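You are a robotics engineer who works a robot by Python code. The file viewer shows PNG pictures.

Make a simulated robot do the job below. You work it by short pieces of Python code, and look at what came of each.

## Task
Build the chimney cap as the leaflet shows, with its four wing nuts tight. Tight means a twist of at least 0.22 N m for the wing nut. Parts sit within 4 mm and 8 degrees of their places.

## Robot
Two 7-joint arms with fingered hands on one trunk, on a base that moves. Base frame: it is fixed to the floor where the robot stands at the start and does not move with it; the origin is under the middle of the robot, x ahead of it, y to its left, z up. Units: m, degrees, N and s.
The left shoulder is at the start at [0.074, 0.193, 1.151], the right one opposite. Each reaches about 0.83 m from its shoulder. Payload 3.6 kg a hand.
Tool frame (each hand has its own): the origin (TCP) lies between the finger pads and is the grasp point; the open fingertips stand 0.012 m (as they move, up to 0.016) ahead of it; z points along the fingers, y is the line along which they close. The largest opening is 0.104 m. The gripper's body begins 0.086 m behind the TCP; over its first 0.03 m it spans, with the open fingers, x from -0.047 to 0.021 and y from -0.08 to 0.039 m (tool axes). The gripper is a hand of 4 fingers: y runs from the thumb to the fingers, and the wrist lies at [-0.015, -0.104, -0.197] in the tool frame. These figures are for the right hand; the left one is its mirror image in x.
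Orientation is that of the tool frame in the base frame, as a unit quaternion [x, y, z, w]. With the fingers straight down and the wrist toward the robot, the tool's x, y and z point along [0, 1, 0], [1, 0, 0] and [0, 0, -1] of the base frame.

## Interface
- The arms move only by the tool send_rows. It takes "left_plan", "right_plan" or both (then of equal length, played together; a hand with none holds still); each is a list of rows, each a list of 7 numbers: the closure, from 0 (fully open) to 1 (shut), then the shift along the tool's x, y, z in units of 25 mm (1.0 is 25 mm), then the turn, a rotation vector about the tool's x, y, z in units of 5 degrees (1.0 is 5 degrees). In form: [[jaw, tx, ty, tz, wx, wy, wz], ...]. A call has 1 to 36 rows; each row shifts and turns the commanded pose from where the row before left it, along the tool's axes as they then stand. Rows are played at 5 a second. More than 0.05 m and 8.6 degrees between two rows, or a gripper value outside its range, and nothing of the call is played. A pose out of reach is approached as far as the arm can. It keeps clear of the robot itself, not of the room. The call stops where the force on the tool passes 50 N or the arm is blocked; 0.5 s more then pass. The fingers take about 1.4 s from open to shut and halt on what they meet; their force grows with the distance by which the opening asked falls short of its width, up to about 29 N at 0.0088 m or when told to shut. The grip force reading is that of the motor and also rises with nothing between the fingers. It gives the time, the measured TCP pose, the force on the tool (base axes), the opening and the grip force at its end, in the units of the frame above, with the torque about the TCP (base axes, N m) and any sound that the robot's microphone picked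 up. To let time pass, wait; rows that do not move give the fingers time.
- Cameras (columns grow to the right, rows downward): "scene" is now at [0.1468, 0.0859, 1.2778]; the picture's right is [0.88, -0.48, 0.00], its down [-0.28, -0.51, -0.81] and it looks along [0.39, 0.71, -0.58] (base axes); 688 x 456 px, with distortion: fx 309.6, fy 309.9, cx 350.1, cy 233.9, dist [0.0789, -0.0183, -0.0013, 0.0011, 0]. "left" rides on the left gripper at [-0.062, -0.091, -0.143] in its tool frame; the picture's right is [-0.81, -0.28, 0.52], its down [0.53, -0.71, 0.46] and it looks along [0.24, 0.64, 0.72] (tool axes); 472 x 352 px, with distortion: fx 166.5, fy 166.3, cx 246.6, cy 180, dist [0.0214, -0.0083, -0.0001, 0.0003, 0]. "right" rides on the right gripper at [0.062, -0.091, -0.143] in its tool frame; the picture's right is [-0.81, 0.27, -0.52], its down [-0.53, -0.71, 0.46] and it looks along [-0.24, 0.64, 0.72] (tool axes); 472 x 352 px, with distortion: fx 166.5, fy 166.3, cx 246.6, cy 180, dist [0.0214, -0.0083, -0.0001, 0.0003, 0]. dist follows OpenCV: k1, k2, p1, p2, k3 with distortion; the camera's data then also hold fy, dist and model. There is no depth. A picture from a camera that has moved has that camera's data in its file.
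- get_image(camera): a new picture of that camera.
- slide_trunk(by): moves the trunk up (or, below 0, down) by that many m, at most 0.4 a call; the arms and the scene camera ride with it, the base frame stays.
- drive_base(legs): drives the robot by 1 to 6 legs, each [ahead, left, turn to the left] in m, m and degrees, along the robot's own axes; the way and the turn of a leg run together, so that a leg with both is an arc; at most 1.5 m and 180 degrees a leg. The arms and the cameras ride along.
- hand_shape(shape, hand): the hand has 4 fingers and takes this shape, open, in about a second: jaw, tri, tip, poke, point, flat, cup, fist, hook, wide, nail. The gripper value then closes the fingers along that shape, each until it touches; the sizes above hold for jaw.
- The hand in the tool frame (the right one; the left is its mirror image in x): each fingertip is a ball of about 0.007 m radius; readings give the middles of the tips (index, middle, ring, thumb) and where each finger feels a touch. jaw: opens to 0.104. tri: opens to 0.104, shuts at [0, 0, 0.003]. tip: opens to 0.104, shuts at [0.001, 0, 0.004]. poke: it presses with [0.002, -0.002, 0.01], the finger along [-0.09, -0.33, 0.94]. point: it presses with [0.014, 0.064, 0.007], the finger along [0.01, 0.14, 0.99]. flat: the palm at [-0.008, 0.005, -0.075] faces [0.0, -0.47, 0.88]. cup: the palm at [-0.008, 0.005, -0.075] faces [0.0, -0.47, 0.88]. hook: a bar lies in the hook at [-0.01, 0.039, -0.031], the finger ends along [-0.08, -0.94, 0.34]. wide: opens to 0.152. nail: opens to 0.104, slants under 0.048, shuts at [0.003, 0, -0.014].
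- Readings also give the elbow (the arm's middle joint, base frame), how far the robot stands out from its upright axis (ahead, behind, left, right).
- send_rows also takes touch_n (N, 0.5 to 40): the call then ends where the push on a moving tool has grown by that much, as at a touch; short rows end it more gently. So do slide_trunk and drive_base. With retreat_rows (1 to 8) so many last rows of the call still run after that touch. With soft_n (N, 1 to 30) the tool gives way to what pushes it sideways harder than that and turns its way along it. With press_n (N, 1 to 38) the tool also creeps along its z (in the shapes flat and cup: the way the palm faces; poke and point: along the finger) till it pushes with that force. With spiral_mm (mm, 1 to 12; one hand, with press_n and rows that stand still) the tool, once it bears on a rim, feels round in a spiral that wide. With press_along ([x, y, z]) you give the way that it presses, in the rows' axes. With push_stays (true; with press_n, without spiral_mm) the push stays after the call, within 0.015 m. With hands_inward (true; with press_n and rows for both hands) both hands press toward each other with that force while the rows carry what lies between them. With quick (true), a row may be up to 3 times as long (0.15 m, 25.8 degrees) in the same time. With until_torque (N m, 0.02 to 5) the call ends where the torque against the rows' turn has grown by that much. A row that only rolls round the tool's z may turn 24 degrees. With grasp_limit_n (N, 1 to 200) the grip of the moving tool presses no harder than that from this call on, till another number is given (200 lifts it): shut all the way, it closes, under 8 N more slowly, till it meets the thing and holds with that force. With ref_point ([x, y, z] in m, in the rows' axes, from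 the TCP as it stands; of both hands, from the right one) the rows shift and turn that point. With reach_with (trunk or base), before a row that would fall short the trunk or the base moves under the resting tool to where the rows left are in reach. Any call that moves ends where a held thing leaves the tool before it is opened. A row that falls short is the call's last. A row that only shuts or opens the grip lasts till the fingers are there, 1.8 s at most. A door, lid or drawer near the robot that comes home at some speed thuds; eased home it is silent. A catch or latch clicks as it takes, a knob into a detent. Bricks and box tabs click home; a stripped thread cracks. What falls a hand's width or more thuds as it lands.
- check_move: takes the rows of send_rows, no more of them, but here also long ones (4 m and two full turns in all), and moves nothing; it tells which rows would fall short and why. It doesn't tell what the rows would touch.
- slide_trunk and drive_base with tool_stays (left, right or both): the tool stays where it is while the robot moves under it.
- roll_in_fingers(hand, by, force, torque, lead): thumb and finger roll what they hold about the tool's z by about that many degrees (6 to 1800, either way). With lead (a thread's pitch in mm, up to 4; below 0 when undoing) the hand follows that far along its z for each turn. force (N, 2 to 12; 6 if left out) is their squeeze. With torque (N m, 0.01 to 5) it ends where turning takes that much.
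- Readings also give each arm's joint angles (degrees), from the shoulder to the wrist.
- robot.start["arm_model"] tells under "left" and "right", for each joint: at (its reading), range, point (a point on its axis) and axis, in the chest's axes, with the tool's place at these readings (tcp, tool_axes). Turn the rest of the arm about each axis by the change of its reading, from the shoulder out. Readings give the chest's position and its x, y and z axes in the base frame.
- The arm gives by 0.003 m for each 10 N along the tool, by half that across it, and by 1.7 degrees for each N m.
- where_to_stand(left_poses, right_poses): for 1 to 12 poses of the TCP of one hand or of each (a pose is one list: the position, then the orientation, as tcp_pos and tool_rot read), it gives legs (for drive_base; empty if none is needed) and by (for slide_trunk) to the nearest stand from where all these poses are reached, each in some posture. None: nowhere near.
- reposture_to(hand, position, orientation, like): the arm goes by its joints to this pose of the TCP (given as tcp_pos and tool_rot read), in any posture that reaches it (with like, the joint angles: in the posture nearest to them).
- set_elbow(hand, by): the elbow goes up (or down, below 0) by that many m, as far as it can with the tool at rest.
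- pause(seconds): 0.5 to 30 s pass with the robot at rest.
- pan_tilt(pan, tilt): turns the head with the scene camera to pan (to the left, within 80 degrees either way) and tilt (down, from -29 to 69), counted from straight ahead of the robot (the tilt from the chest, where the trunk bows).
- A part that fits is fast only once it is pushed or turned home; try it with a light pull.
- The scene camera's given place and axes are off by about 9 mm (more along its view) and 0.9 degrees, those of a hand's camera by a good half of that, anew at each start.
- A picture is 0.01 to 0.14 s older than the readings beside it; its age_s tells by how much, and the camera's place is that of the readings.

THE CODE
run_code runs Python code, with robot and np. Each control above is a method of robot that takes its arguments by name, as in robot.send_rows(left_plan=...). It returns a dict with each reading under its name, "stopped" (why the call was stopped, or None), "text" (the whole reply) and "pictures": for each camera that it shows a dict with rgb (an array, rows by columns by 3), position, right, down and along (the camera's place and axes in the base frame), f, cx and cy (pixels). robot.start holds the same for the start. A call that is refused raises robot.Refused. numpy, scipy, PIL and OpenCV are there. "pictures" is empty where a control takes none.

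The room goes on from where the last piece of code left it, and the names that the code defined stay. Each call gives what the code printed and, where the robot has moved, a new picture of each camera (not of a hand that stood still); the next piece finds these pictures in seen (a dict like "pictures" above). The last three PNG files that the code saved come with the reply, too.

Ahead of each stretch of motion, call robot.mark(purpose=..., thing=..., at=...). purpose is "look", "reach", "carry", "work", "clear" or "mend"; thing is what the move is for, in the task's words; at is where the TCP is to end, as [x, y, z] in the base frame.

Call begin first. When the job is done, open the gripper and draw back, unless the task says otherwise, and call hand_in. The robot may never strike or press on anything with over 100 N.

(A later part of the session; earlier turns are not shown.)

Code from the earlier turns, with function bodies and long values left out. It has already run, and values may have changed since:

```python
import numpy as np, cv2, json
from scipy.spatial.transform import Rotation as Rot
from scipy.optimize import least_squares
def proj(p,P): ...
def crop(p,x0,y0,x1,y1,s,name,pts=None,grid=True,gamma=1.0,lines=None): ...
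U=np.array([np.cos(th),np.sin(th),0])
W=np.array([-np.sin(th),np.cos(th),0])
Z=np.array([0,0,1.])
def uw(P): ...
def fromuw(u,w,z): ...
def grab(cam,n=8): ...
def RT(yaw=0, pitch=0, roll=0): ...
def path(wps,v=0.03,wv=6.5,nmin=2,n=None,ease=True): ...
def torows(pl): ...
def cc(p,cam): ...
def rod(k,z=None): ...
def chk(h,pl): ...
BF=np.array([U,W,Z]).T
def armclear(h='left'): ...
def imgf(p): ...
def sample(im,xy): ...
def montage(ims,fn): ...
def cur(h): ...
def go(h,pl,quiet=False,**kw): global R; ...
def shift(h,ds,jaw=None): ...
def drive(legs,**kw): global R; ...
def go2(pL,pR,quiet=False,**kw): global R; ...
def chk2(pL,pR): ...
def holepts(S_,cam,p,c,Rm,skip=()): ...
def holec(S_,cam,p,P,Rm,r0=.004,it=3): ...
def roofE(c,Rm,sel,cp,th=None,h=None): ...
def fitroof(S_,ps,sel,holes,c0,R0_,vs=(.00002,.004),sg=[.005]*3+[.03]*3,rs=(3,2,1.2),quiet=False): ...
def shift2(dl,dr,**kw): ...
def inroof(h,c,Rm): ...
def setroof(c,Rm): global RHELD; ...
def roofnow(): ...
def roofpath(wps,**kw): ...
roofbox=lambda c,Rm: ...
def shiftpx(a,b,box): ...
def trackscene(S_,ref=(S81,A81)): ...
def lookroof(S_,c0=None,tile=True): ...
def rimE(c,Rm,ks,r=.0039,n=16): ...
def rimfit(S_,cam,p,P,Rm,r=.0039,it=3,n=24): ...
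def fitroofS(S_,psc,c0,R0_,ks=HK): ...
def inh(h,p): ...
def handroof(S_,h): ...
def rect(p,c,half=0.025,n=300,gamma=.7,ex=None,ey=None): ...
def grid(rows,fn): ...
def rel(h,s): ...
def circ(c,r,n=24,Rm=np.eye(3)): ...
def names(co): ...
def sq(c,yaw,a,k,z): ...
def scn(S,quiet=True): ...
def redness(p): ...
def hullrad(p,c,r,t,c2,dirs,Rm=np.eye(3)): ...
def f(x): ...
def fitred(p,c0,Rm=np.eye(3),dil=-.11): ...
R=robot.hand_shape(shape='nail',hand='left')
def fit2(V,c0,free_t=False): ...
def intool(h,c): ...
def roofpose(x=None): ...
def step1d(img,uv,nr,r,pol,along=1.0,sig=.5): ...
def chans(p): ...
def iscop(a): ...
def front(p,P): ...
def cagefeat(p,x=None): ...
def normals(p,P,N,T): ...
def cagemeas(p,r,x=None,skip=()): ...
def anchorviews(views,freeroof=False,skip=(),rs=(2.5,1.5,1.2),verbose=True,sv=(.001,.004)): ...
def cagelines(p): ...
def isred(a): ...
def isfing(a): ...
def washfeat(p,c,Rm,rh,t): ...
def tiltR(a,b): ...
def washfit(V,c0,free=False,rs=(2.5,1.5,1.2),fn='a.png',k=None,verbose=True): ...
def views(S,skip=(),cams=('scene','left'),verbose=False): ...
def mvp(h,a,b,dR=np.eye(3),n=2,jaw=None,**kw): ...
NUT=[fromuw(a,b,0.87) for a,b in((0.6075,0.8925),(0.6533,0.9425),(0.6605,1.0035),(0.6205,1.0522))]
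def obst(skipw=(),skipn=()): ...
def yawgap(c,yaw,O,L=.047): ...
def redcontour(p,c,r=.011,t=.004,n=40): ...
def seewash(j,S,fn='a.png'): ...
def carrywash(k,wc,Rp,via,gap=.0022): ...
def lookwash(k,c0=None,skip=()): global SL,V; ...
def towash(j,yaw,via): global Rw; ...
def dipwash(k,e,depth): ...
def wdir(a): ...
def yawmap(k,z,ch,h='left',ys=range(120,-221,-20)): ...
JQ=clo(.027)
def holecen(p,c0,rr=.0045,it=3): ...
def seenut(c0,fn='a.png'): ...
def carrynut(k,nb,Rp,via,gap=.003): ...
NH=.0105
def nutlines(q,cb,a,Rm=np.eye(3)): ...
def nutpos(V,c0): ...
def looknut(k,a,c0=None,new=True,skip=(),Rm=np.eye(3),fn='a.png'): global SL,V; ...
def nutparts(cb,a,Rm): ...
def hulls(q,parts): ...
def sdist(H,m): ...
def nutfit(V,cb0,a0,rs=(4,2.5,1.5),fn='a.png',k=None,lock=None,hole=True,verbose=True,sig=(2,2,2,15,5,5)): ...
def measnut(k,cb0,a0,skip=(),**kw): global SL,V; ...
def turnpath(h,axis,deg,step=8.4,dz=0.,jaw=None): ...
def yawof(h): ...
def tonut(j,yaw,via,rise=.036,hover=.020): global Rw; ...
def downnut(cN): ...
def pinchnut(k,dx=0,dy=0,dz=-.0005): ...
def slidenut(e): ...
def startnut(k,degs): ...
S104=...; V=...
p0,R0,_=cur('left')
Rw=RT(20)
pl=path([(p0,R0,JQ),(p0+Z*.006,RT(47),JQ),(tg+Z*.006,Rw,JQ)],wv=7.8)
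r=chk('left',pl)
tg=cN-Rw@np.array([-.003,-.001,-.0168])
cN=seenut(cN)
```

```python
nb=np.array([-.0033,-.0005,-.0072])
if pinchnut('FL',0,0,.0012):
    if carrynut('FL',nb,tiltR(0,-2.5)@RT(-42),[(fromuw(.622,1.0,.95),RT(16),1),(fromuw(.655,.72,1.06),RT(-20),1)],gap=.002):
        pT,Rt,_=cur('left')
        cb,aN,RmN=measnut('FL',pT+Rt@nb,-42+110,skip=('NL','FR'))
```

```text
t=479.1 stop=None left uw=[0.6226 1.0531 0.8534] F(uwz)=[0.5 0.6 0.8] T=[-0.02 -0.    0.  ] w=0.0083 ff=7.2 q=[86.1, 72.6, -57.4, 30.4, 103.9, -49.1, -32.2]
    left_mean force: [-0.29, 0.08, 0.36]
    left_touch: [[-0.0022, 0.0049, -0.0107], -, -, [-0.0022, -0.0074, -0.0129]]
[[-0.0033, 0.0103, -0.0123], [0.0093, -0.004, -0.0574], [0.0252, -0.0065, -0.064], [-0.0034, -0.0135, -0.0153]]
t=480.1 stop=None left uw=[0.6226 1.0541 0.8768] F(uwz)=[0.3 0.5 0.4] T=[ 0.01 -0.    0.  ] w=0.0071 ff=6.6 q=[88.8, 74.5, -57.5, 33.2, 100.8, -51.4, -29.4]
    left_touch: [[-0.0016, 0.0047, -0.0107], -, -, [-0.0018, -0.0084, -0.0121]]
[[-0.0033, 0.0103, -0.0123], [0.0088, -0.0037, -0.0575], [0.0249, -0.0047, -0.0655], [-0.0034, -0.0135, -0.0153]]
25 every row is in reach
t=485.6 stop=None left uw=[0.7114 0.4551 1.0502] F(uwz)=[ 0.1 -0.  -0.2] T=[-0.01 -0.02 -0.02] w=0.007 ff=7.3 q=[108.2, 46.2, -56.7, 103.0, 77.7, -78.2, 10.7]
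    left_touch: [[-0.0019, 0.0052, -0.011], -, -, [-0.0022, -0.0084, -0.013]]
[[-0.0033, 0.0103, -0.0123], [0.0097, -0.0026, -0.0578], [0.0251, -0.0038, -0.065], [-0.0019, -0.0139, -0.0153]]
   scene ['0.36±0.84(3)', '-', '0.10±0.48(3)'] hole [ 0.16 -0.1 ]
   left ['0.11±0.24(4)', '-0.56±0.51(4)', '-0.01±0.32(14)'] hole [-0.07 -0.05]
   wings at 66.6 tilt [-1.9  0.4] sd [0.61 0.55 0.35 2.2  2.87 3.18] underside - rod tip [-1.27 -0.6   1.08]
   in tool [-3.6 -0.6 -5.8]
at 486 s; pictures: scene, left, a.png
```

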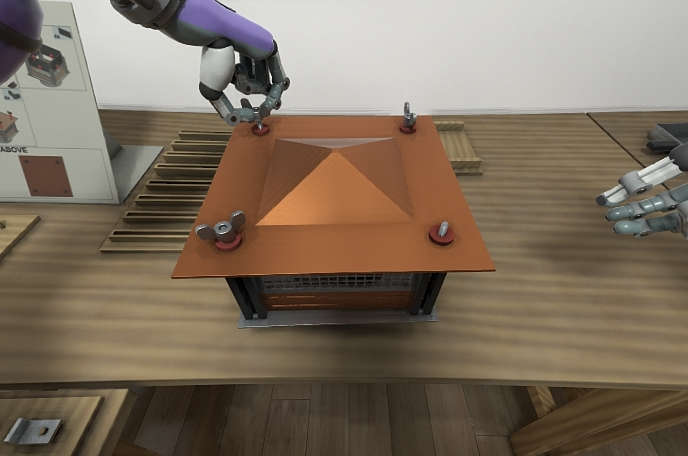

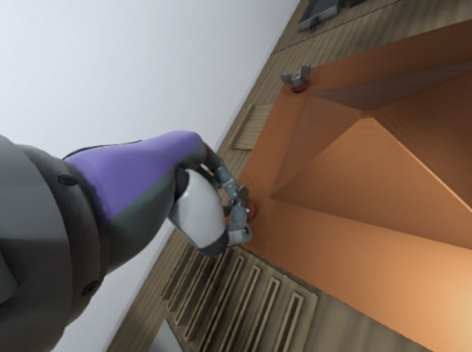

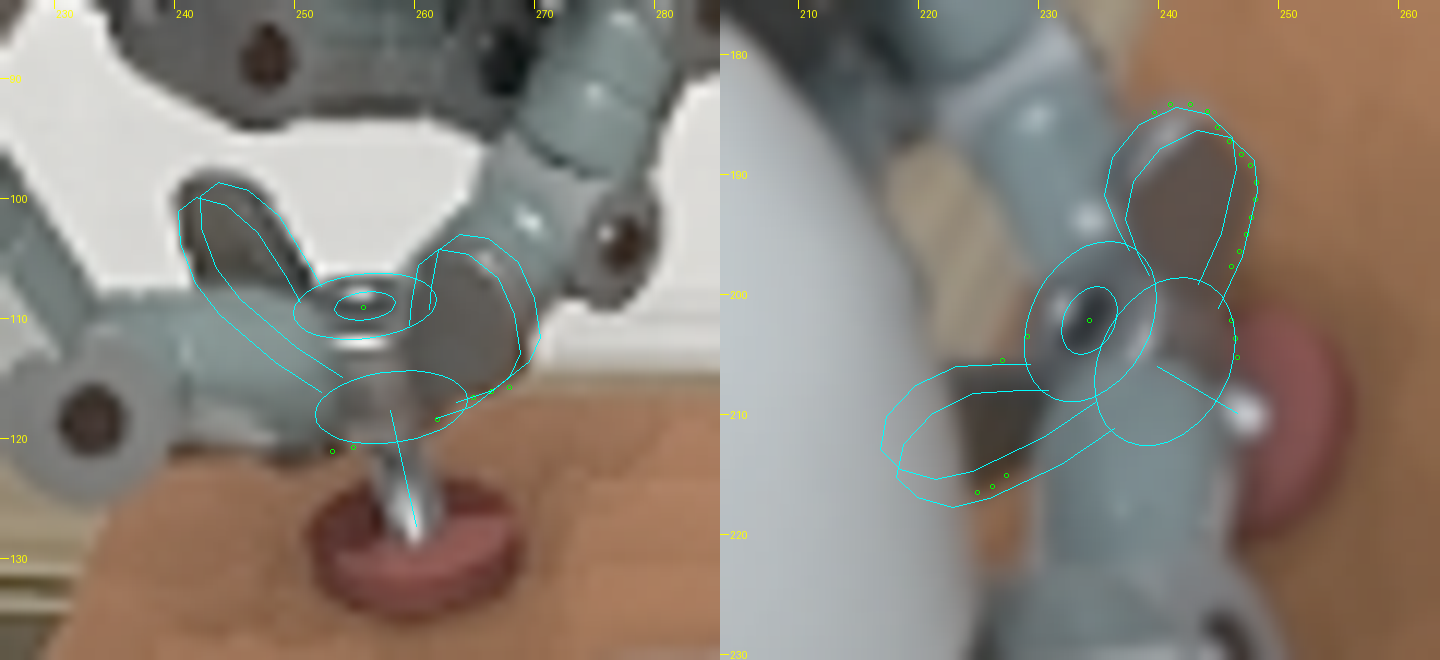

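```python
def nutfit(V,cb0,a0,rs=(4,2.5,1.5),fn='a.png',k=None,lock=None,hole=True,verbose=True,sig=(2,2,2,15,5,5)):
    X=np.zeros(7);sc=np.r_[sig,.25];ks=list(V)
    def st(X): return cb0+BF@X[:3]*1e-3,a0+X[3],tiltR(X[4],X[5])
    for r in rs:
        M={};cb,a,Rm=st(X)
        for n in ks:
            q=V[n];Hs=hulls(q,nutparts(cb,a,Rm));A=imgf(q);o=[]
            for j,H in enumerate(Hs):
                v=H.points[H.vertices];v=np.vstack([v,v[:1]]);s=np.r_[0,np.cumsum(np.linalg.norm(np.diff(v,axis=0),axis=1))];t=np.arange(0,s[-1],1.5)
                uv=np.c_[np.interp(t,s,v[:,0]),np.interp(t,s,v[:,1])];nr=H.equations[(uv@H.equations[:,:2].T+H.equations[:,2]).argmax(1),:2]
                keep=np.all([sdist(H2,uv)>.8 for j2,H2 in enumerate(Hs) if j2!=j],0)
                uv,nr=uv[keep],nr[keep]
                if len(uv)==0: o.append(np.zeros((0,2)));continue
                off,g=step1d(chans(q)['rg'],uv,nr,r,1,.7,.6);m=uv+nr*off[:,None];ins=sample(A,m-nr*1.8);out=sample(A,m+nr*2.2)
                ok=(g>5)&(iscop(out)|isred(out))&(ins[:,0]-ins[:,1]<.5*(out[:,0]-out[:,1]))&(ins[:,0]>ins[:,1]-4)&(ins.mean(1)<185)
                if n=='scene':
                    off,g=step1d(chans(q)['L'],uv,nr,r,1,.7,.5);m2=uv+nr*(off+.1)[:,None];ins=sample(A,m2-nr*1.5);out=sample(A,m2+nr*1.8)
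                    ok2=(g>15)&(out.min(1)>165)&(np.ptp(out,axis=1)<14)&(ins.mean(1)<.8*out.mean(1))&(ins[:,0]>ins[:,1]-4)
                    m=np.where(ok2[:,None],m2,m);ok|=ok2
                o.append(m[ok])
            M[n]=(o,proj(q,holecen(q,cb+Rm[:,2]*NH)))
        def f(y,rep=False):
            X=y*sc;cb,a,Rm=st(X);res=[y];parts=nutparts(cb,a,Rm)
            for n in ks:
                Hs=hulls(V[n],parts);es=[sdist(H,m)-X[6] for H,m in zip(Hs,M[n][0])];res+=[e/.6 for e in es];eh=proj(V[n],cb+Rm[:,2]*NH)-M[n][1]
                if hole is True or (hole and n in hole): res.append(eh/.25)
                if rep: print('  ',n,[f"{e.mean():.2f}±{e.std():.2f}({len(e)})" if len(e) else '-' for e in es],'hole',eh.round(2))
            return np.concatenate(res)
        s=least_squares(f,X/sc,loss='soft_l1',max_nfev=25);X=s.x*sc
    if verbose: f(s.x,True)
    cb,a,Rm=st(X);sd=np.sqrt(np.diag(np.linalg.inv(s.jac.T@s.jac)))*sc;ims=[]
    print('   wings at',round(a,1),'tilt',X[4:6].round(1),'sd',sd[:6].round(2),'underside - rod tip',(BF.T@(cb-rod(k))*1e3).round(2) if k else '')
    for n in ks:
        q=V[n];uv=proj(q,cb+Z*NH);ims.append(crop(q,uv[0]-30,uv[1]-25,uv[0]+30,uv[1]+30,12,fn,gamma=.7,lines=nutlines(q,cb,a,Rm)+([proj(q,[rod(k,1.042),rod(k)])] if k else []),pts=np.vstack(M[n][0]+[M[n][1]])))
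    if fn: montage(ims,fn)
    global LASTIMS;LASTIMS=ims
    return cb,a,Rm
cb,aN,RmN=nutfit(V,cb,aN,k='FL',rs=(2.5,1.5));print(intool('left',cb))
```

```text
scene ['0.10±0.51(7)', '0.16±0.42(15)', '0.41±0.46(7)'] hole [-0.11 -0.56]
   left ['0.07±0.41(3)', '-0.56±0.36(4)', '-0.14±0.25(15)'] hole [-0.43 -0.1 ]
   wings at 66.1 tilt [0.3 2.5] sd [0.6  0.39 0.35 1.35 1.84 2.25] underside - rod tip [-1.78 -0.03  1.7 ]
[-3.5 -1.3 -6.4]
at 486 s; pictures: a.png
```

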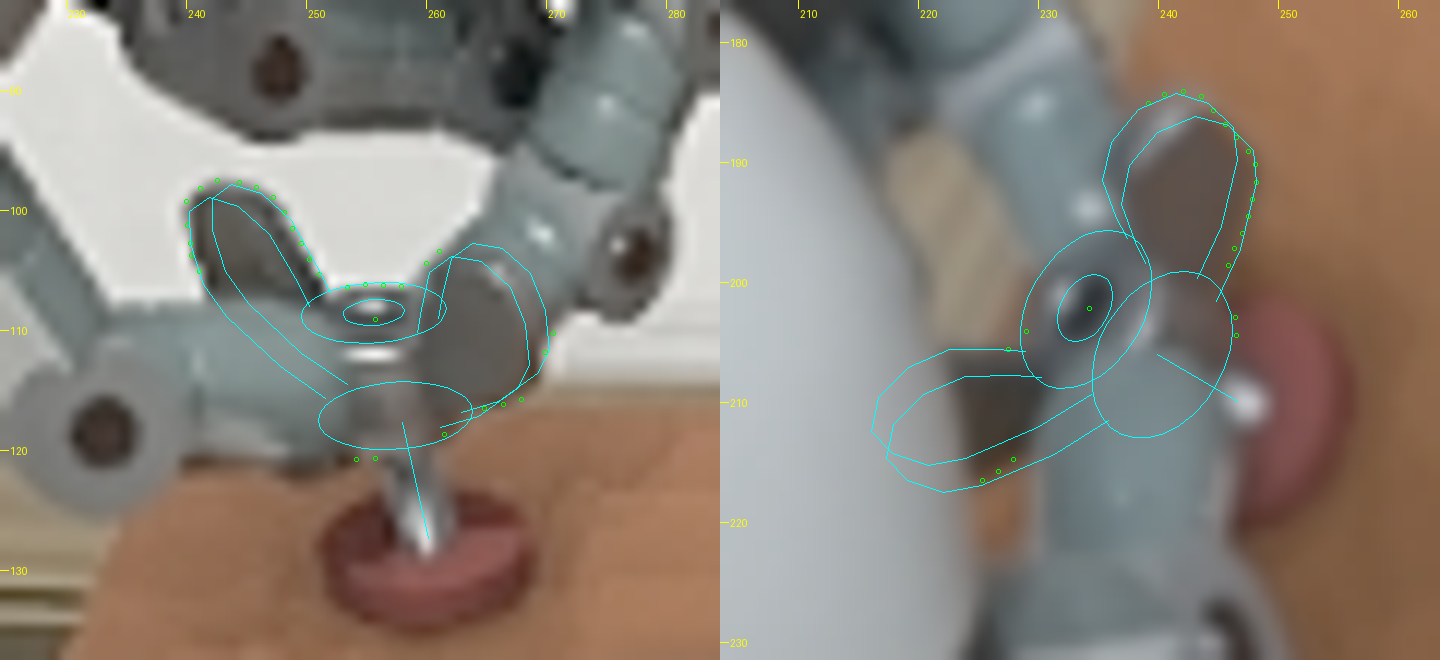

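```python
go('left',shift('left',[(.0018,.0003,-.0003)]))
cb,aN,RmN=measnut('FL',rod('FL')+Z*.001,aN,skip=('NL','FR'),rs=(2.5,1.5),sig=(2,2,1,10,2,2))
```

```text
t=486.2 stop=None left uw=[0.7126 0.4556 1.0492] F(uwz)=[ 0.  -0.3  0. ] T=[ 0.02  0.   -0.03] w=0.0077 ff=7.0 q=[108.2, 46.0, -56.7, 102.6, 77.7, -78.2, 10.5]
    left_touch: [[-0.0027, 0.0045, -0.011], -, -, [-0.0031, -0.0079, -0.0142]]
   scene ['-0.13±0.44(6)', '0.07±0.32(15)', '0.52±0.57(7)'] hole [ 0.31 -0.81]
   left ['0.26±0.10(2)', '-0.52±0.16(3)', '-0.06±0.26(15)'] hole [-0.64 -0.09]
   wings at 67.8 tilt [0.2 0.8] sd [0.54 0.3  0.35 1.23 1.31 1.64] underside - rod tip [-0.77 -0.04  1.68]
   in tool [-3.9 -1.1 -7.4]
at 486 s; pictures: scene, a.png
```

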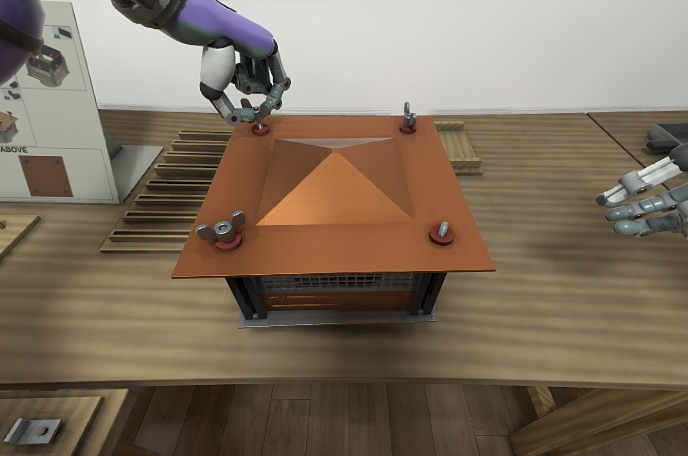

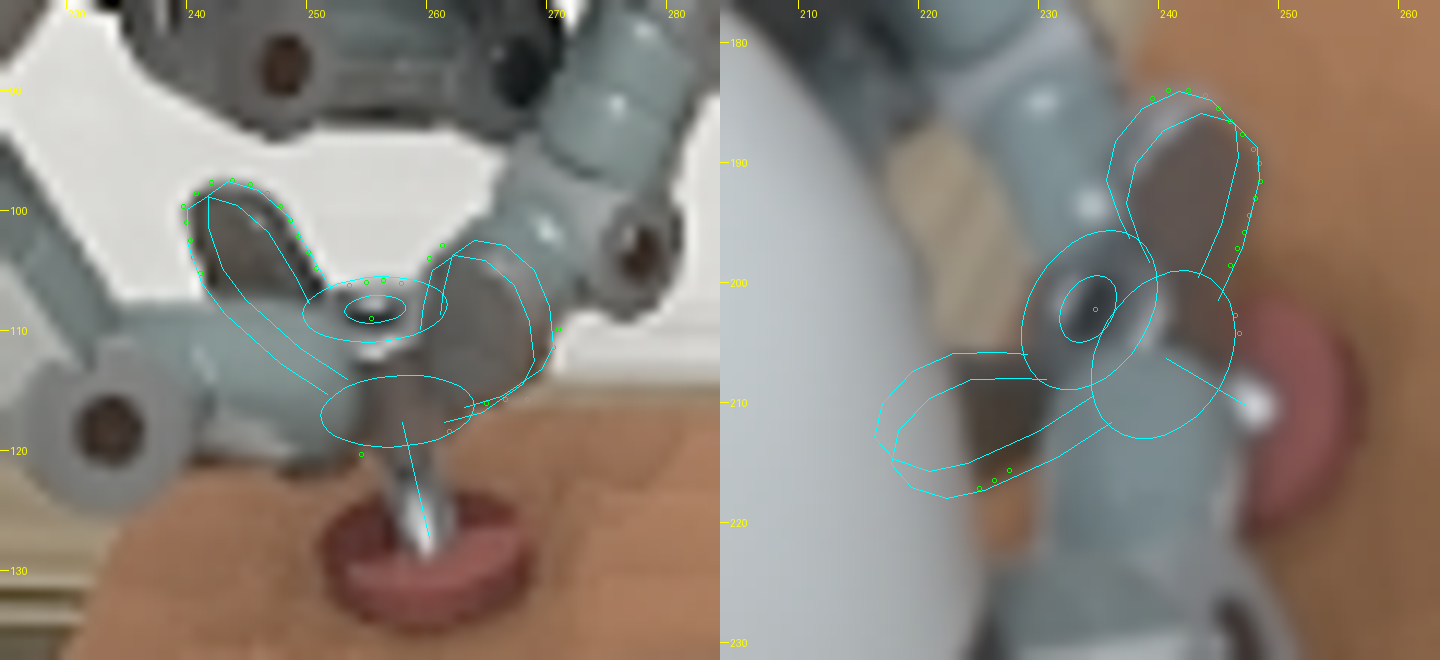

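```python
robot.mark(purpose='work',thing='wing nut',at=[float(x) for x in cur('left')[0]-Z*.009])
def pressnut(k,du,dw,dz):
    go('left',shift('left',[(du,dw,dz)])+[[1,0,0,0,0,0,0]]*7,press_n=2.5)
    pT,Rt,_=cur('left');d=(pT+Rt@nb)[2]-1.0548;print('depth',d,R['left_fingertips'],uw(np.array(R['left_mean force'])));return d
d=pressnut('FL',.0006,0,-.0005)
cb,aN,RmN=measnut('FL',rod('FL',1.0548+d),aN,skip=('NL','FR'),rs=(2.5,1.5),hole=('left',),sig=(.7,.7,1,10,2,2))
```

```text
t=488.2 stop=None left uw=[0.7139 0.4562 1.0401] F(uwz)=[ 0.6 -0.1  0.2] T=[-0.01 -0.01  0.  ] w=0.0083 ff=6.7 q=[107.1, 46.2, -56.9, 102.8, 77.1, -77.2, 10.2]
    left_mean force: [0.05, -0.07, -0.34]
    left_touch: [[-0.0029, 0.0053, -0.011], -, -, [-0.0026, -0.0094, -0.014]]
depth -0.007626725354113573 [[-0.0038, 0.0099, -0.0141], [0.0097, -0.0026, -0.0578], [0.0251, -0.0038, -0.065], [-0.0028, -0.0138, -0.0144]] [ 0.0255 -0.0822 -0.34  ]
   scene ['-0.22±0.03(5)', '0.07±0.25(14)', '0.29±0.32(7)'] hole [-0.03 -0.63]
   left ['0.08±0.53(11)', '-0.14±0.20(6)', '-0.01±0.31(12)'] hole [-0.19  0.07]
   wings at 67.4 tilt [-0.9  3.1] sd [0.44 0.29 0.33 1.38 1.27 1.91] underside - rod tip [-0.2   0.59 -6.68]
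   in tool [-4.4 -1.6 -8.2]
at 488 s; pictures: scene, left, a.png
```

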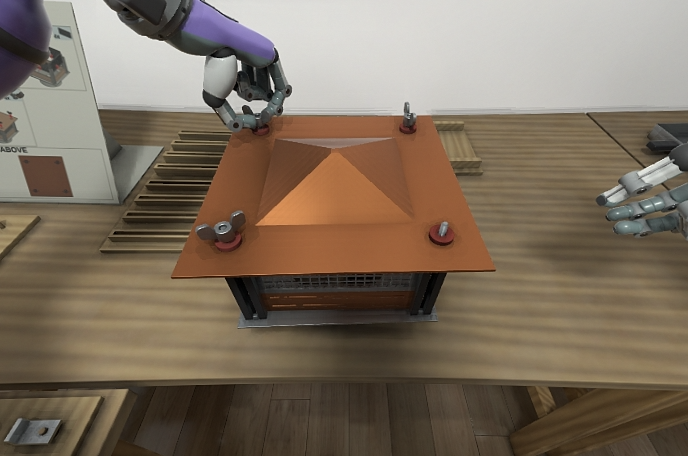

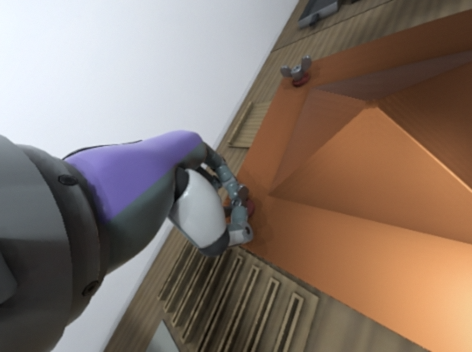

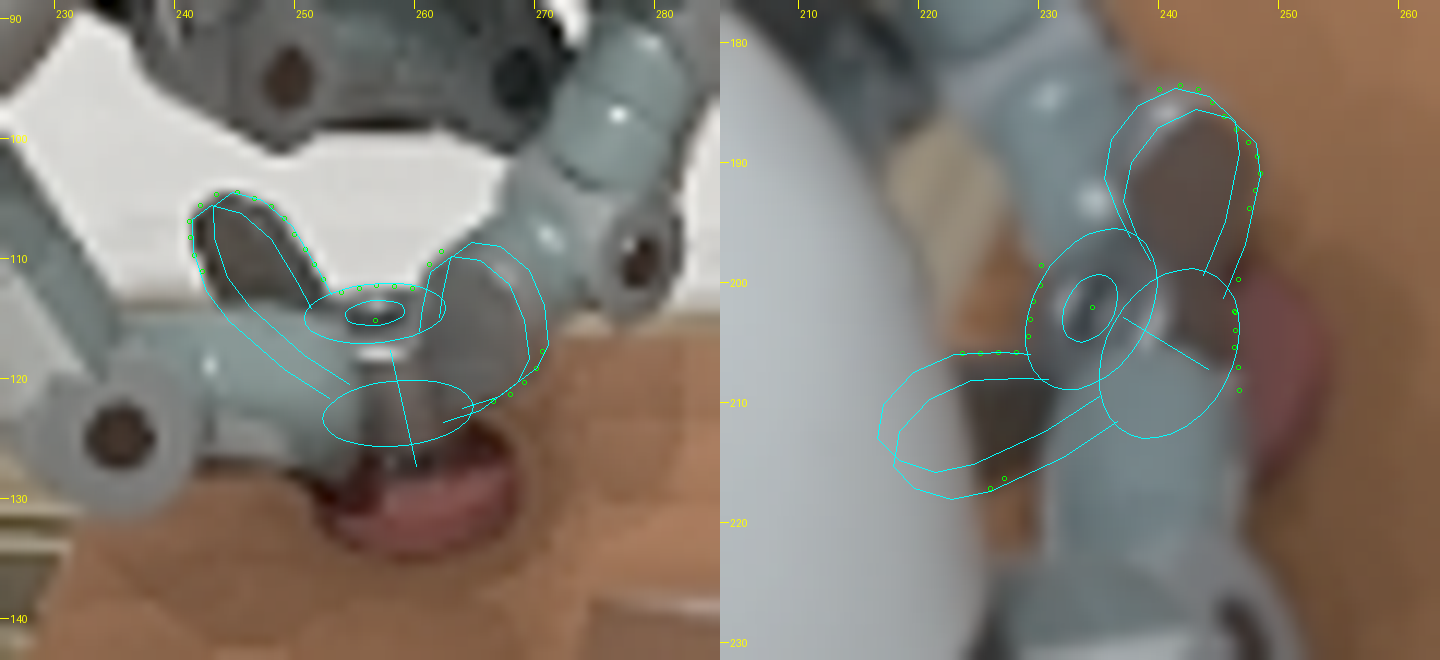

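```python
def startnut(k,degs,pre=3):
    pT,Rt,_=cur('left');ax=pT+Rt@np.array([-.0033,-.001,-.007]);ax=(ax+rod(k,ax[2]))/2
    for dg in degs:
        pl=turnpath('left',ax,dg)
        if 'every row is in reach' in chk('left',pl)['text']: break
    else: return
    go('left',[[1,0,0,0,0,0,0]]*pre+torows(pl),press_n=2.5,until_torque=0.12);pT,Rt,_=cur('left');print(dg,R['left_fingertips'],yawof('left'),'depth',(pT+Rt@nb)[2]-1.0548);armclear()
startnut('FL',(95,88,80))
```

```text
CHECK: every row is in reach
t=491.7 stop=None left uw=[0.7109 0.4492 1.0372] F(uwz)=[-3.3  2.1  2.8] T=[-0.04 -0.03  0.02] w=0.0086 ff=6.5 q=[119.9, 19.0, -66.7, 42.4, 113.2, -116.5, -100.7]
    left_touch: [[-0.005, 0.0049, -0.0108], -, -, [-0.0037, -0.0083, -0.0148]]
95 [[-0.0035, 0.0104, -0.0145], [0.0097, -0.0026, -0.0578], [0.0251, -0.0038, -0.065], [-0.0043, -0.0135, -0.0145]] -137.07672182138626 depth -0.010536931757905155
   elbow [0.53  0.598 1.161] wrist [0.8   0.52  1.231] axis-to-rod {'NL': 0.179, 'FL': 0.178, 'FR': 0.318, 'NR': 0.347}
at 492 s; pictures: scene, left
```

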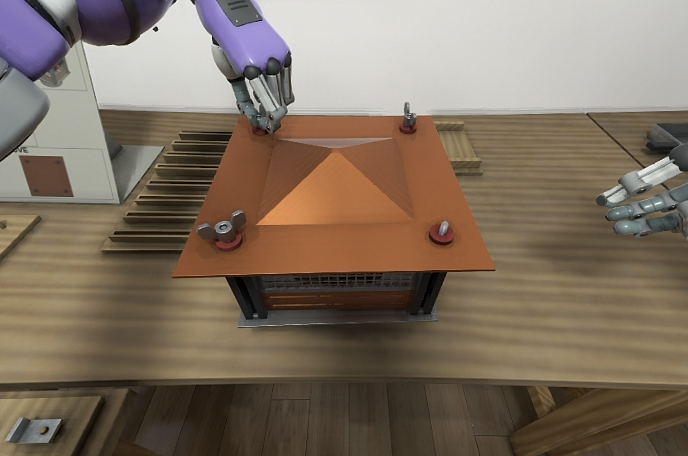

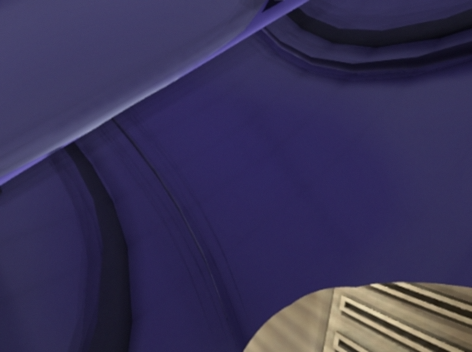

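```python
q=cc(S104['left'],'left');NUT[2]=holecen(q,NUT[2]);print(uw(NUT[2]))
if tonut(2,76,[(fromuw(.70,.54,1.085),RT(-100),JQ),(fromuw(.67,.72,1.055),RT(-25),JQ),(fromuw(.66,.90,.98),RT(48),JQ)],rise=.038):
    cN=seenut(NUT[2],'b.png')
    S105={'scene':grab('scene',16)}
```

```text
[0.66   1.0039 0.87  ]
33 every row is in reach
t=500.6 stop=None left uw=[0.6579 1.0075 0.8746] F(uwz)=[-0.6  0.3 -1. ] T=[-0.02 -0.02  0.01] w=0.027 ff=0.0 q=[113.7, 71.6, -99.1, 57.0, 59.5, -62.4, 74.9]
[[-0.0032, 0.0198, -0.0138], [0.0093, -0.0036, -0.0469], [0.0249, -0.0066, -0.0556], [-0.0014, -0.0219, -0.0148]]
nut [0.6593 1.0034 0.87  ] in tool [-2.4 -3.7  4.6]
at 501 s; pictures: scene, left, b.png
```

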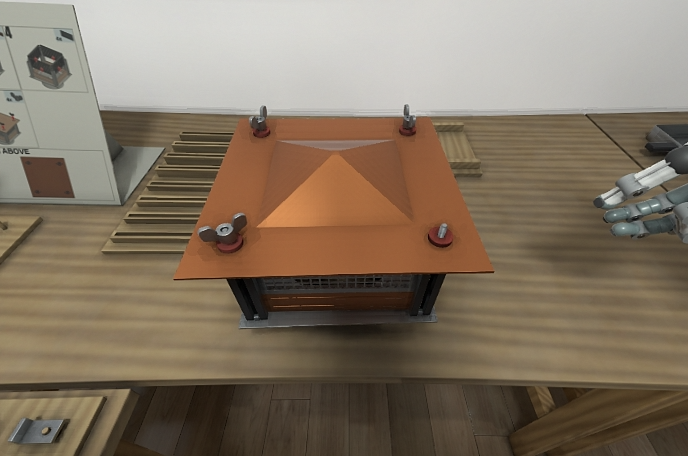

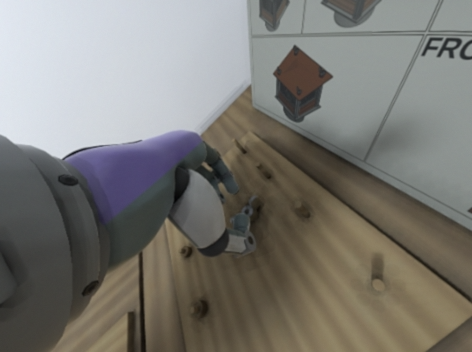

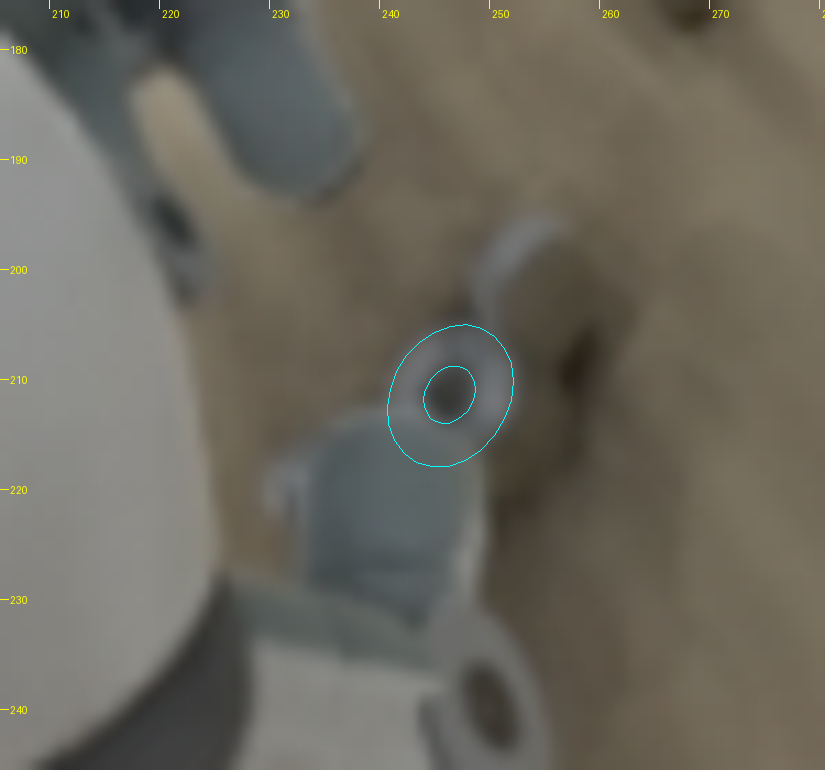

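```python
cN=downnut(cN+W*.0006)
```

```text
t=501.8 stop=None left uw=[0.6588 1.0048 0.854 ] F(uwz)=[0.  0.1 0.2] T=[0.03 0.05 0.  ] w=0.027 ff=0.1 q=[110.6, 70.6, -99.3, 56.0, 59.5, -59.9, 76.9]
[[-0.0032, 0.0198, -0.0138], [0.0093, -0.0036, -0.0469], [0.0249, -0.0066, -0.0556], [-0.0014, -0.0219, -0.0148]]
nut [0.6594 1.0045 0.87  ] in tool [ -0.6   0.  -16. ]
at 502 s; pictures: scene, left, a.png
```

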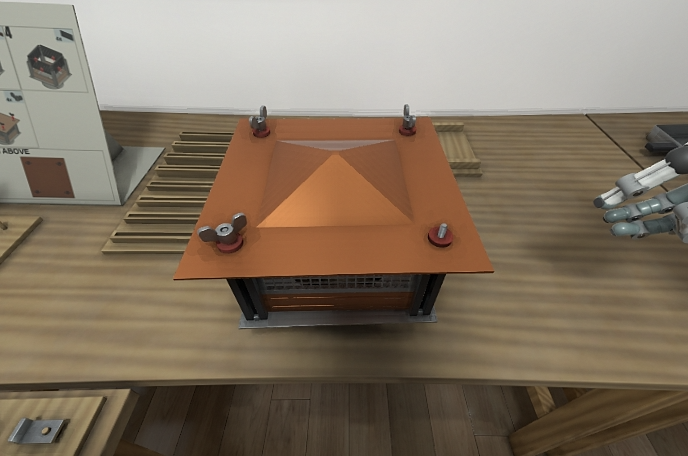

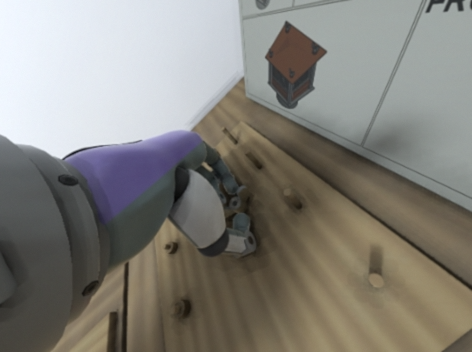

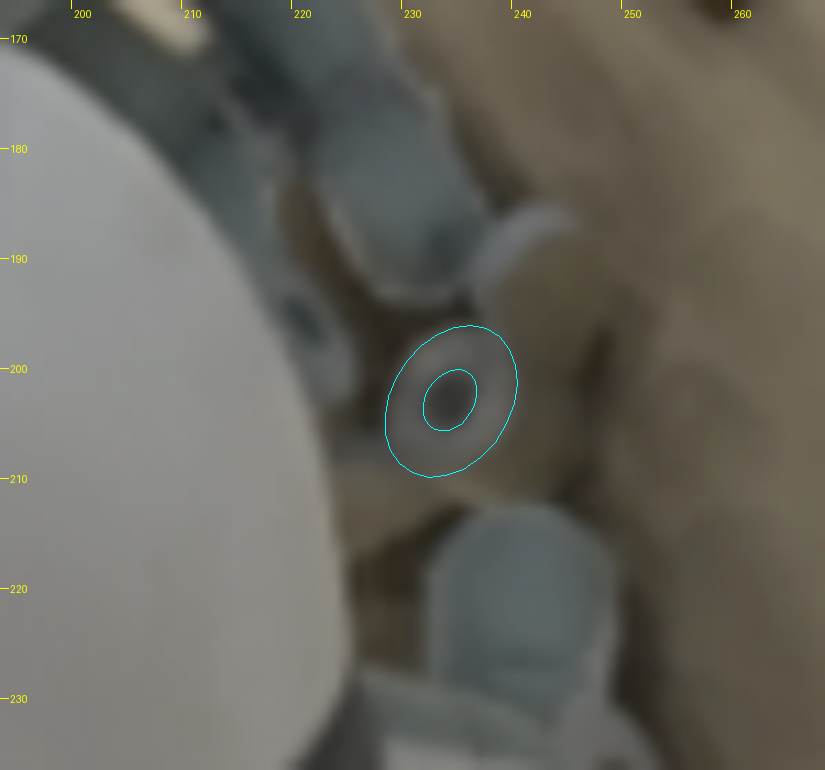

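```python
if pinchnut('NR',.0008,0,.0008):
    Rp=Rot.from_euler('z',-53,degrees=True).as_matrix()@tiltR(0,-2.5)@RT(-42)
    if carrynut('NR',nb,Rp,[(fromuw(.655,.96,.955),RT(64),1),(fromuw(.59,.72,1.07),RT(0),1),(fromuw(.53,.45,1.10),RT(-62),1)],gap=.002):
        armclear();pT,Rt,_=cur('left')
        cb,aN,RmN=measnut('NR',pT+Rt@nb,-95+110,skip=('NL','FR','FL'))
```

```text
t=503.8 stop=None left uw=[0.6579 1.0044 0.8529] F(uwz)=[-0.4  0.   0.9] T=[ 0.01 -0.   -0.02] w=0.0084 ff=7.2 q=[110.4, 70.6, -99.1, 55.7, 60.1, -59.8, 76.4]
    left_mean force: [0.36, 0.2, 0.72]
    left_touch: [[-0.002, 0.0044, -0.0115], -, -, [-0.0015, -0.0086, -0.0123]]
[[-0.0034, 0.0101, -0.0126], [0.008, -0.0046, -0.054], [0.0247, -0.0066, -0.0625], [-0.0033, -0.0135, -0.0145]]
t=504.8 stop=None left uw=[0.6579 1.0057 0.8757] F(uwz)=[-0.5 -0.9 -0.2] T=[-0.02  0.01 -0.01] w=0.0084 ff=6.6 q=[112.9, 71.8, -97.6, 57.4, 59.4, -63.0, 74.6]
    left_touch: [[-0.0021, 0.0047, -0.0114], -, -, [-0.0025, -0.0079, -0.0117]]
[[-0.0034, 0.0101, -0.0126], [0.0082, -0.0018, -0.059], [0.0254, -0.0039, -0.0649], [-0.0033, -0.0135, -0.0145]]
32 every row is in reach
t=511.5 stop=None left uw=[0.5345 0.2525 1.0484] F(uwz)=[ 0.2  0.  -0.8] T=[ 0.03 -0.03 -0.02] w=0.0075 ff=7.6 q=[131.0, 29.0, -84.8, 113.9, 107.9, -57.1, -9.6]
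    left_touch: [[-0.0019, 0.0051, -0.011], -, -, [-0.002, -0.0095, -0.013]]
[[-0.0034, 0.0101, -0.0126], [0.0082, -0.0018, -0.059], [0.0254, -0.0039, -0.0649], [-0.0033, -0.0135, -0.0145]]
   elbow [0.507 0.648 1.209] wrist [0.552 0.364 1.244] axis-to-rod {'NL': 0.179, 'FL': 0.248, 'FR': 0.271, 'NR': 0.219}
   scene ['0.05±0.23(9)', '0.12±0.34(22)', '-0.25±0.54(12)'] hole [-0.03 -0.11]
   left ['-0.15±0.66(4)', '-0.13±0.21(6)', '0.03±0.26(10)'] hole [-0.62 -0.35]
   wings at 19.5 tilt [0.1 0.1] sd [0.5  0.4  0.41 0.86 1.66 1.4 ] underside - rod tip [ 5.31 -0.89  2.51]
   in tool [-1.9 -2.3 -9. ]
at 511 s; pictures: scene, left, a.png
```

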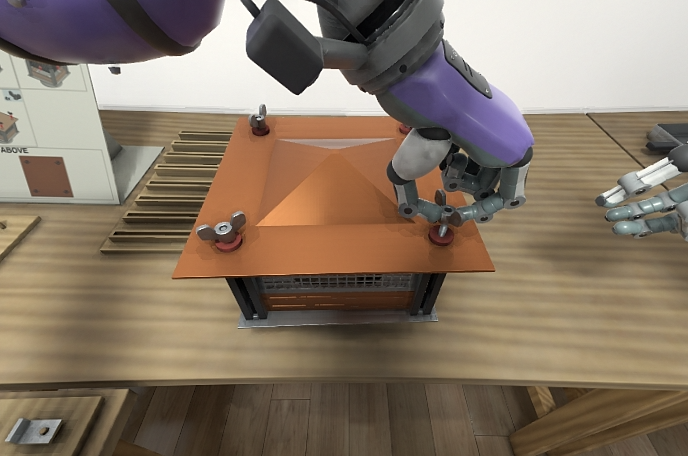

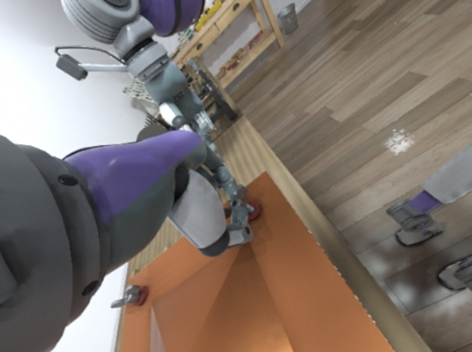

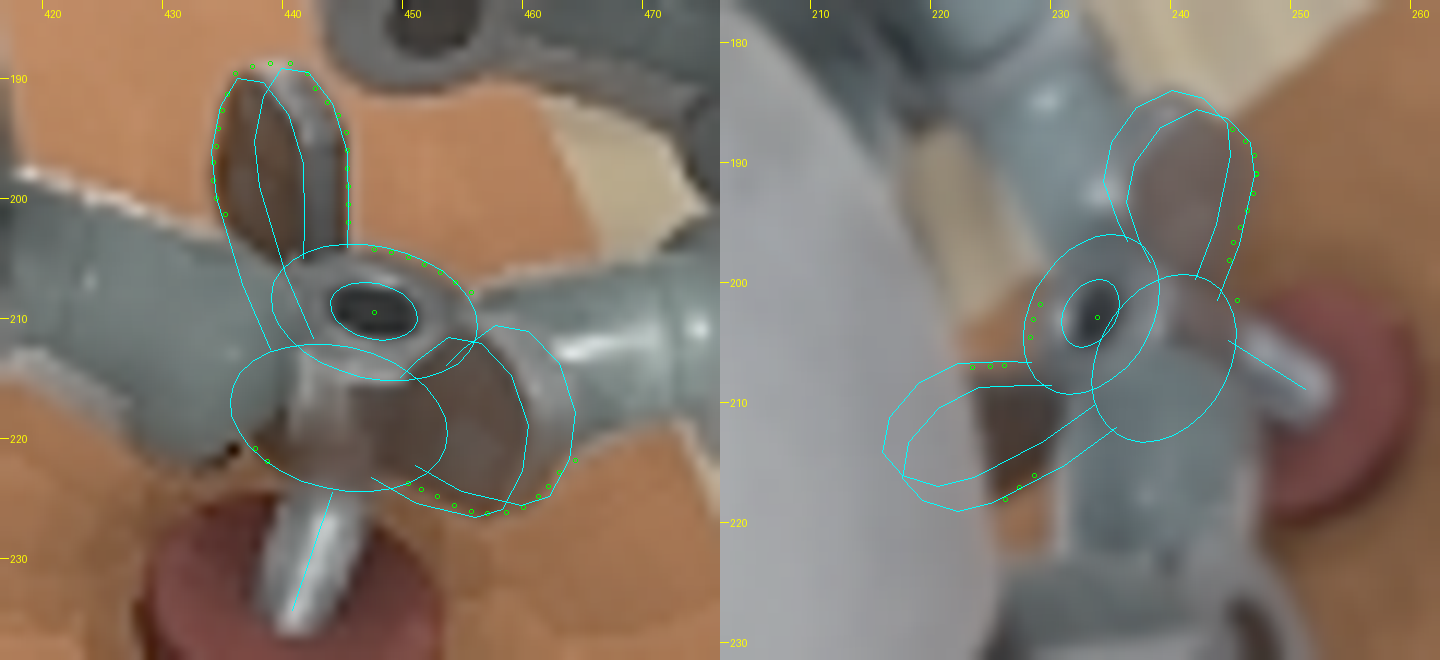

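```python
print(uw(cur('left')[0]))
mvp('left',cb,rod('NR')+Z*.0013+U*.0001,n=3)
cb,aN,RmN=measnut('NR',rod('NR')+Z*.0013,aN,skip=('NL','FR','FL'),rs=(2.5,1.5),sig=(2,2,1,10,2,2))
```

```text
[0.5333 0.254  1.0486]
t=512.3 stop=None left uw=[0.5294 0.2552 1.0472] F(uwz)=[ 1.9  0.1 -1. ] T=[ 0.05  0.   -0.04] w=0.0075 ff=6.3 q=[131.0, 29.4, -84.9, 115.3, 107.2, -56.7, -8.4]
    left_touch: [[-0.0011, 0.0055, -0.0108], -, -, [-0.0015, -0.0095, -0.0122]]
   scene ['-0.00±0.10(7)', '0.06±0.29(21)', '-0.10±0.31(11)'] hole [ 0.   -0.27]
   left ['-0.11±0.05(4)', '0.09±0.30(6)', '-0.10±0.17(12)'] hole [-0.54 -0.13]
   wings at 18.8 tilt [-0.4 -1.1] sd [0.36 0.33 0.33 0.73 1.3  1.16] underside - rod tip [-0.88  0.95  1.73]
   in tool [-2.9 -1.4 -9.4]
at 512 s; pictures: scene, left, a.png
```

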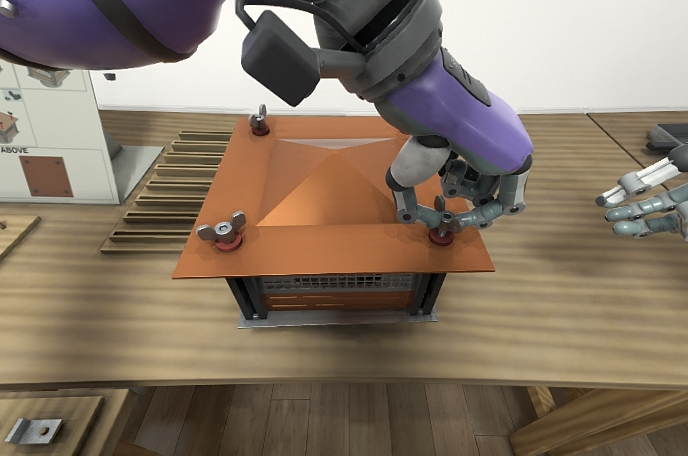

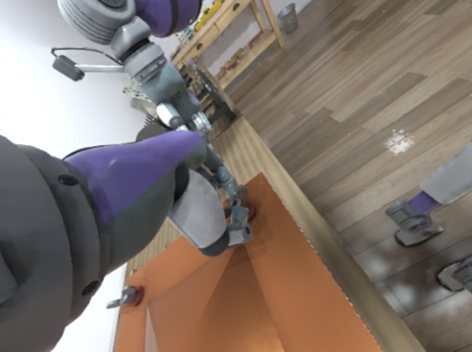

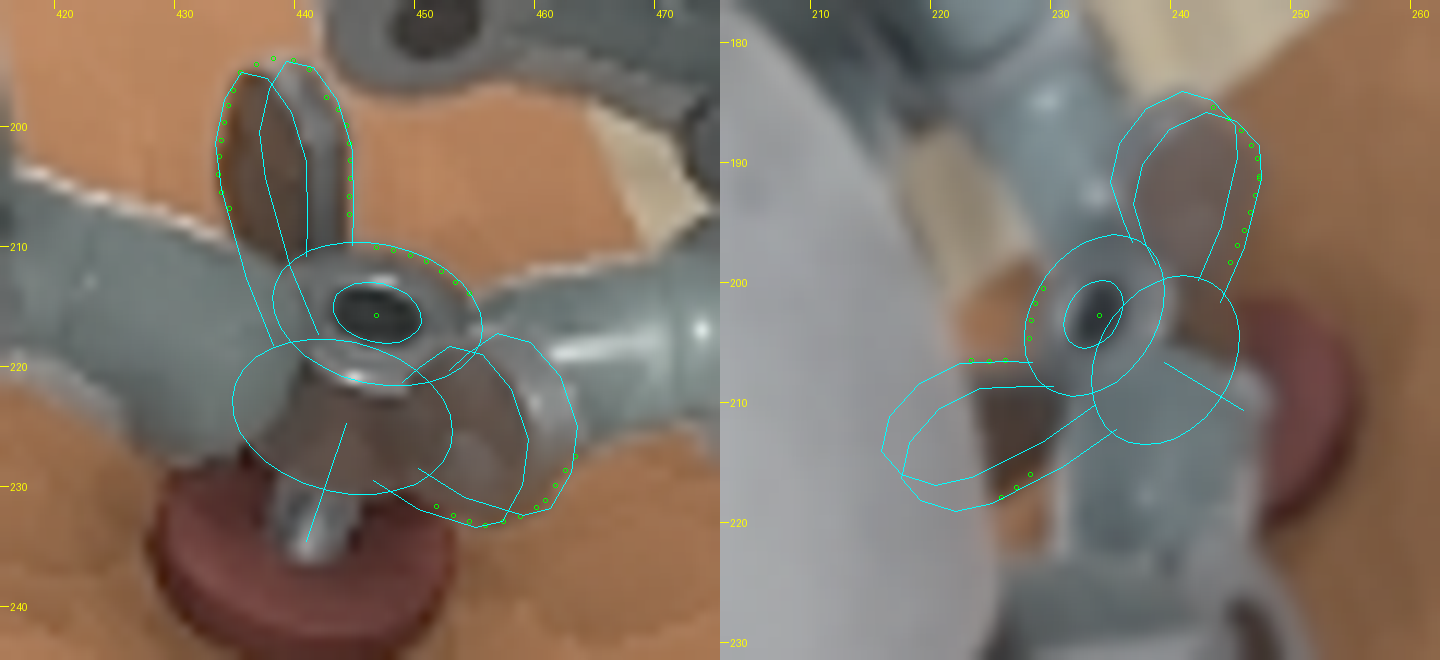

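```python
robot.mark(purpose='work',thing='wing nut',at=[float(x) for x in cur('left')[0]-Z*.008])
d=pressnut('NR',.0007,-.0005,-.0002)
cb,aN,RmN=measnut('NR',rod('NR',1.0548+d),aN,skip=('NL','FR','FL'),rs=(2.5,1.5),hole=('left',),sig=(.7,.7,1,10,2,2))
```

```text
t=514.4 stop=None left uw=[0.5285 0.2548 1.0391] F(uwz)=[ 1.3 -0.9  0.7] T=[-0.05 -0.   -0.01] w=0.0074 ff=6.9 q=[130.1, 29.5, -85.5, 115.7, 106.1, -56.1, -8.4]
    left_mean force: [0.35, -0.15, 0.04]
    left_touch: [[-0.0018, 0.0051, -0.0098], -, -, [-0.0022, -0.0078, -0.0138]]
depth -0.008618388647699371 [[-0.0034, 0.0101, -0.0126], [0.0082, -0.0018, -0.059], [0.0254, -0.0039, -0.0649], [-0.0022, -0.0137, -0.0146]] [ 0.2852 -0.2523  0.04  ]
   scene ['-0.07±0.10(6)', '-0.06±0.28(18)', '0.11±0.20(2)'] hole [-0.14  0.7 ]
   left ['-0.18±0.18(5)', '0.14±0.08(4)', '0.65±0.28(3)'] hole [ 0.52 -1.27]
   wings at 15.1 tilt [ 0.2 -0.2] sd [0.51 0.38 0.55 1.08 1.43 1.58] underside - rod tip [ 0.48  0.34 -7.41]
   in tool [-0.7 -1.3 -8.3]
at 514 s; pictures: scene, left, a.png
```

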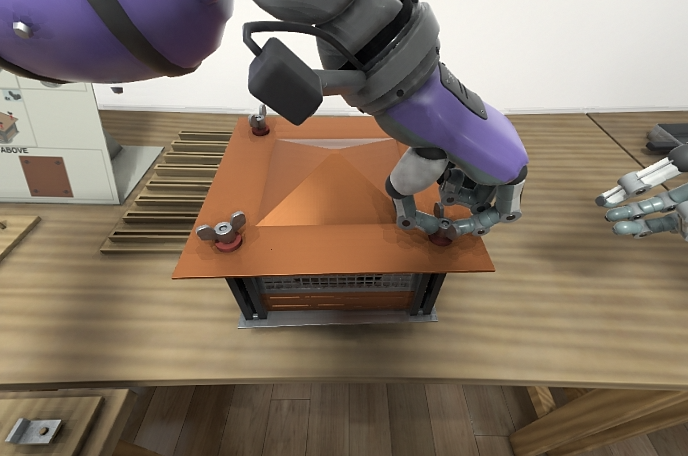

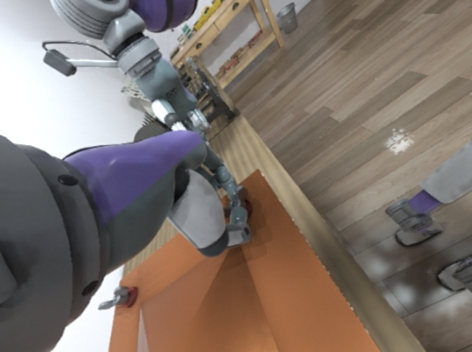

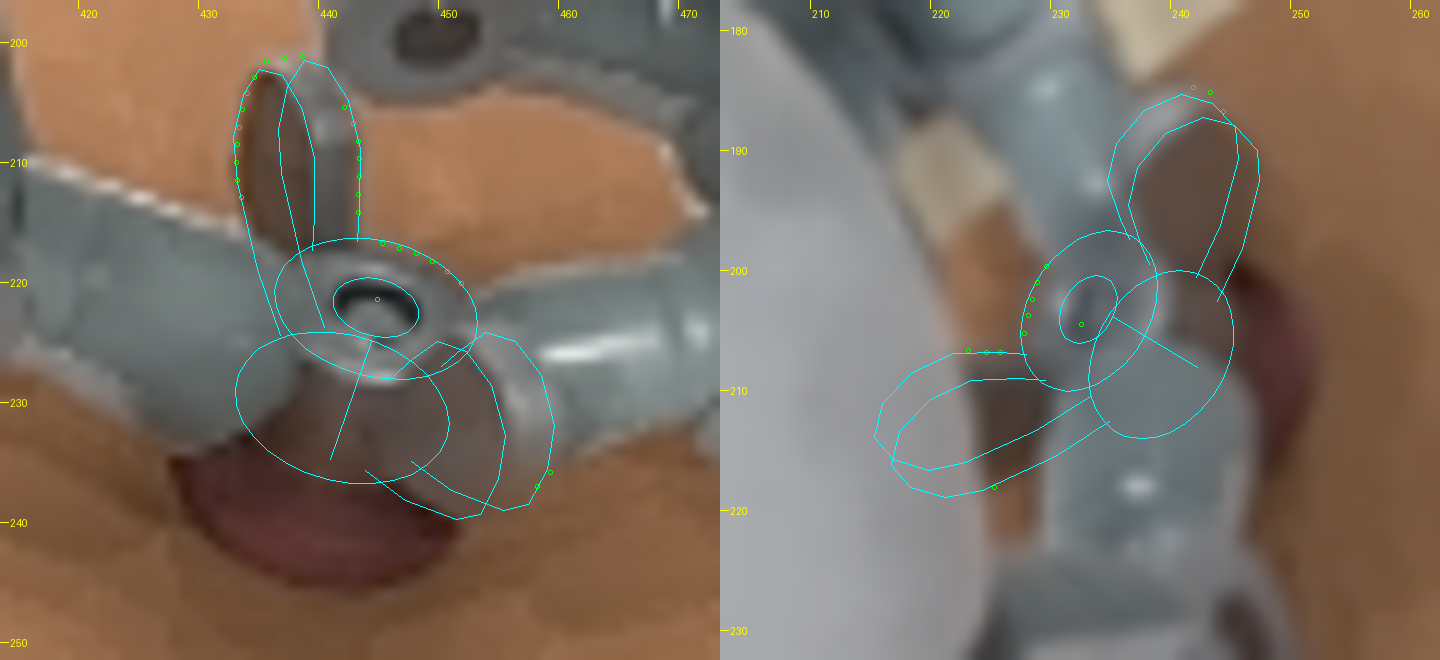

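```python
startnut('NR',(85,75),pre=2)
```

```text
CHECK: every row is in reach
t=517.6 stop=None left uw=[0.5247 0.2544 1.0392] F(uwz)=[-0.   0.6  2.3] T=[0.03 0.01 0.04] w=0.0077 ff=7.1 q=[119.3, 2.6, -73.9, 77.9, 127.1, -109.8, -92.1]
    left_touch: [[-0.0031, 0.0048, -0.0116], -, -, [-0.0015, -0.0089, -0.014]]
85 [[-0.0036, 0.0102, -0.0139], [0.0082, -0.0018, -0.059], [0.0254, -0.0039, -0.0649], [-0.0027, -0.014, -0.0145]] -179.9389811741299 depth -0.008529443349418964
   elbow [0.537 0.508 1.156] wrist [0.635 0.246 1.232] axis-to-rod {'NL': 0.118, 'FL': 0.191, 'FR': 0.193, 'NR': 0.187}
at 518 s; pictures: scene, left
```

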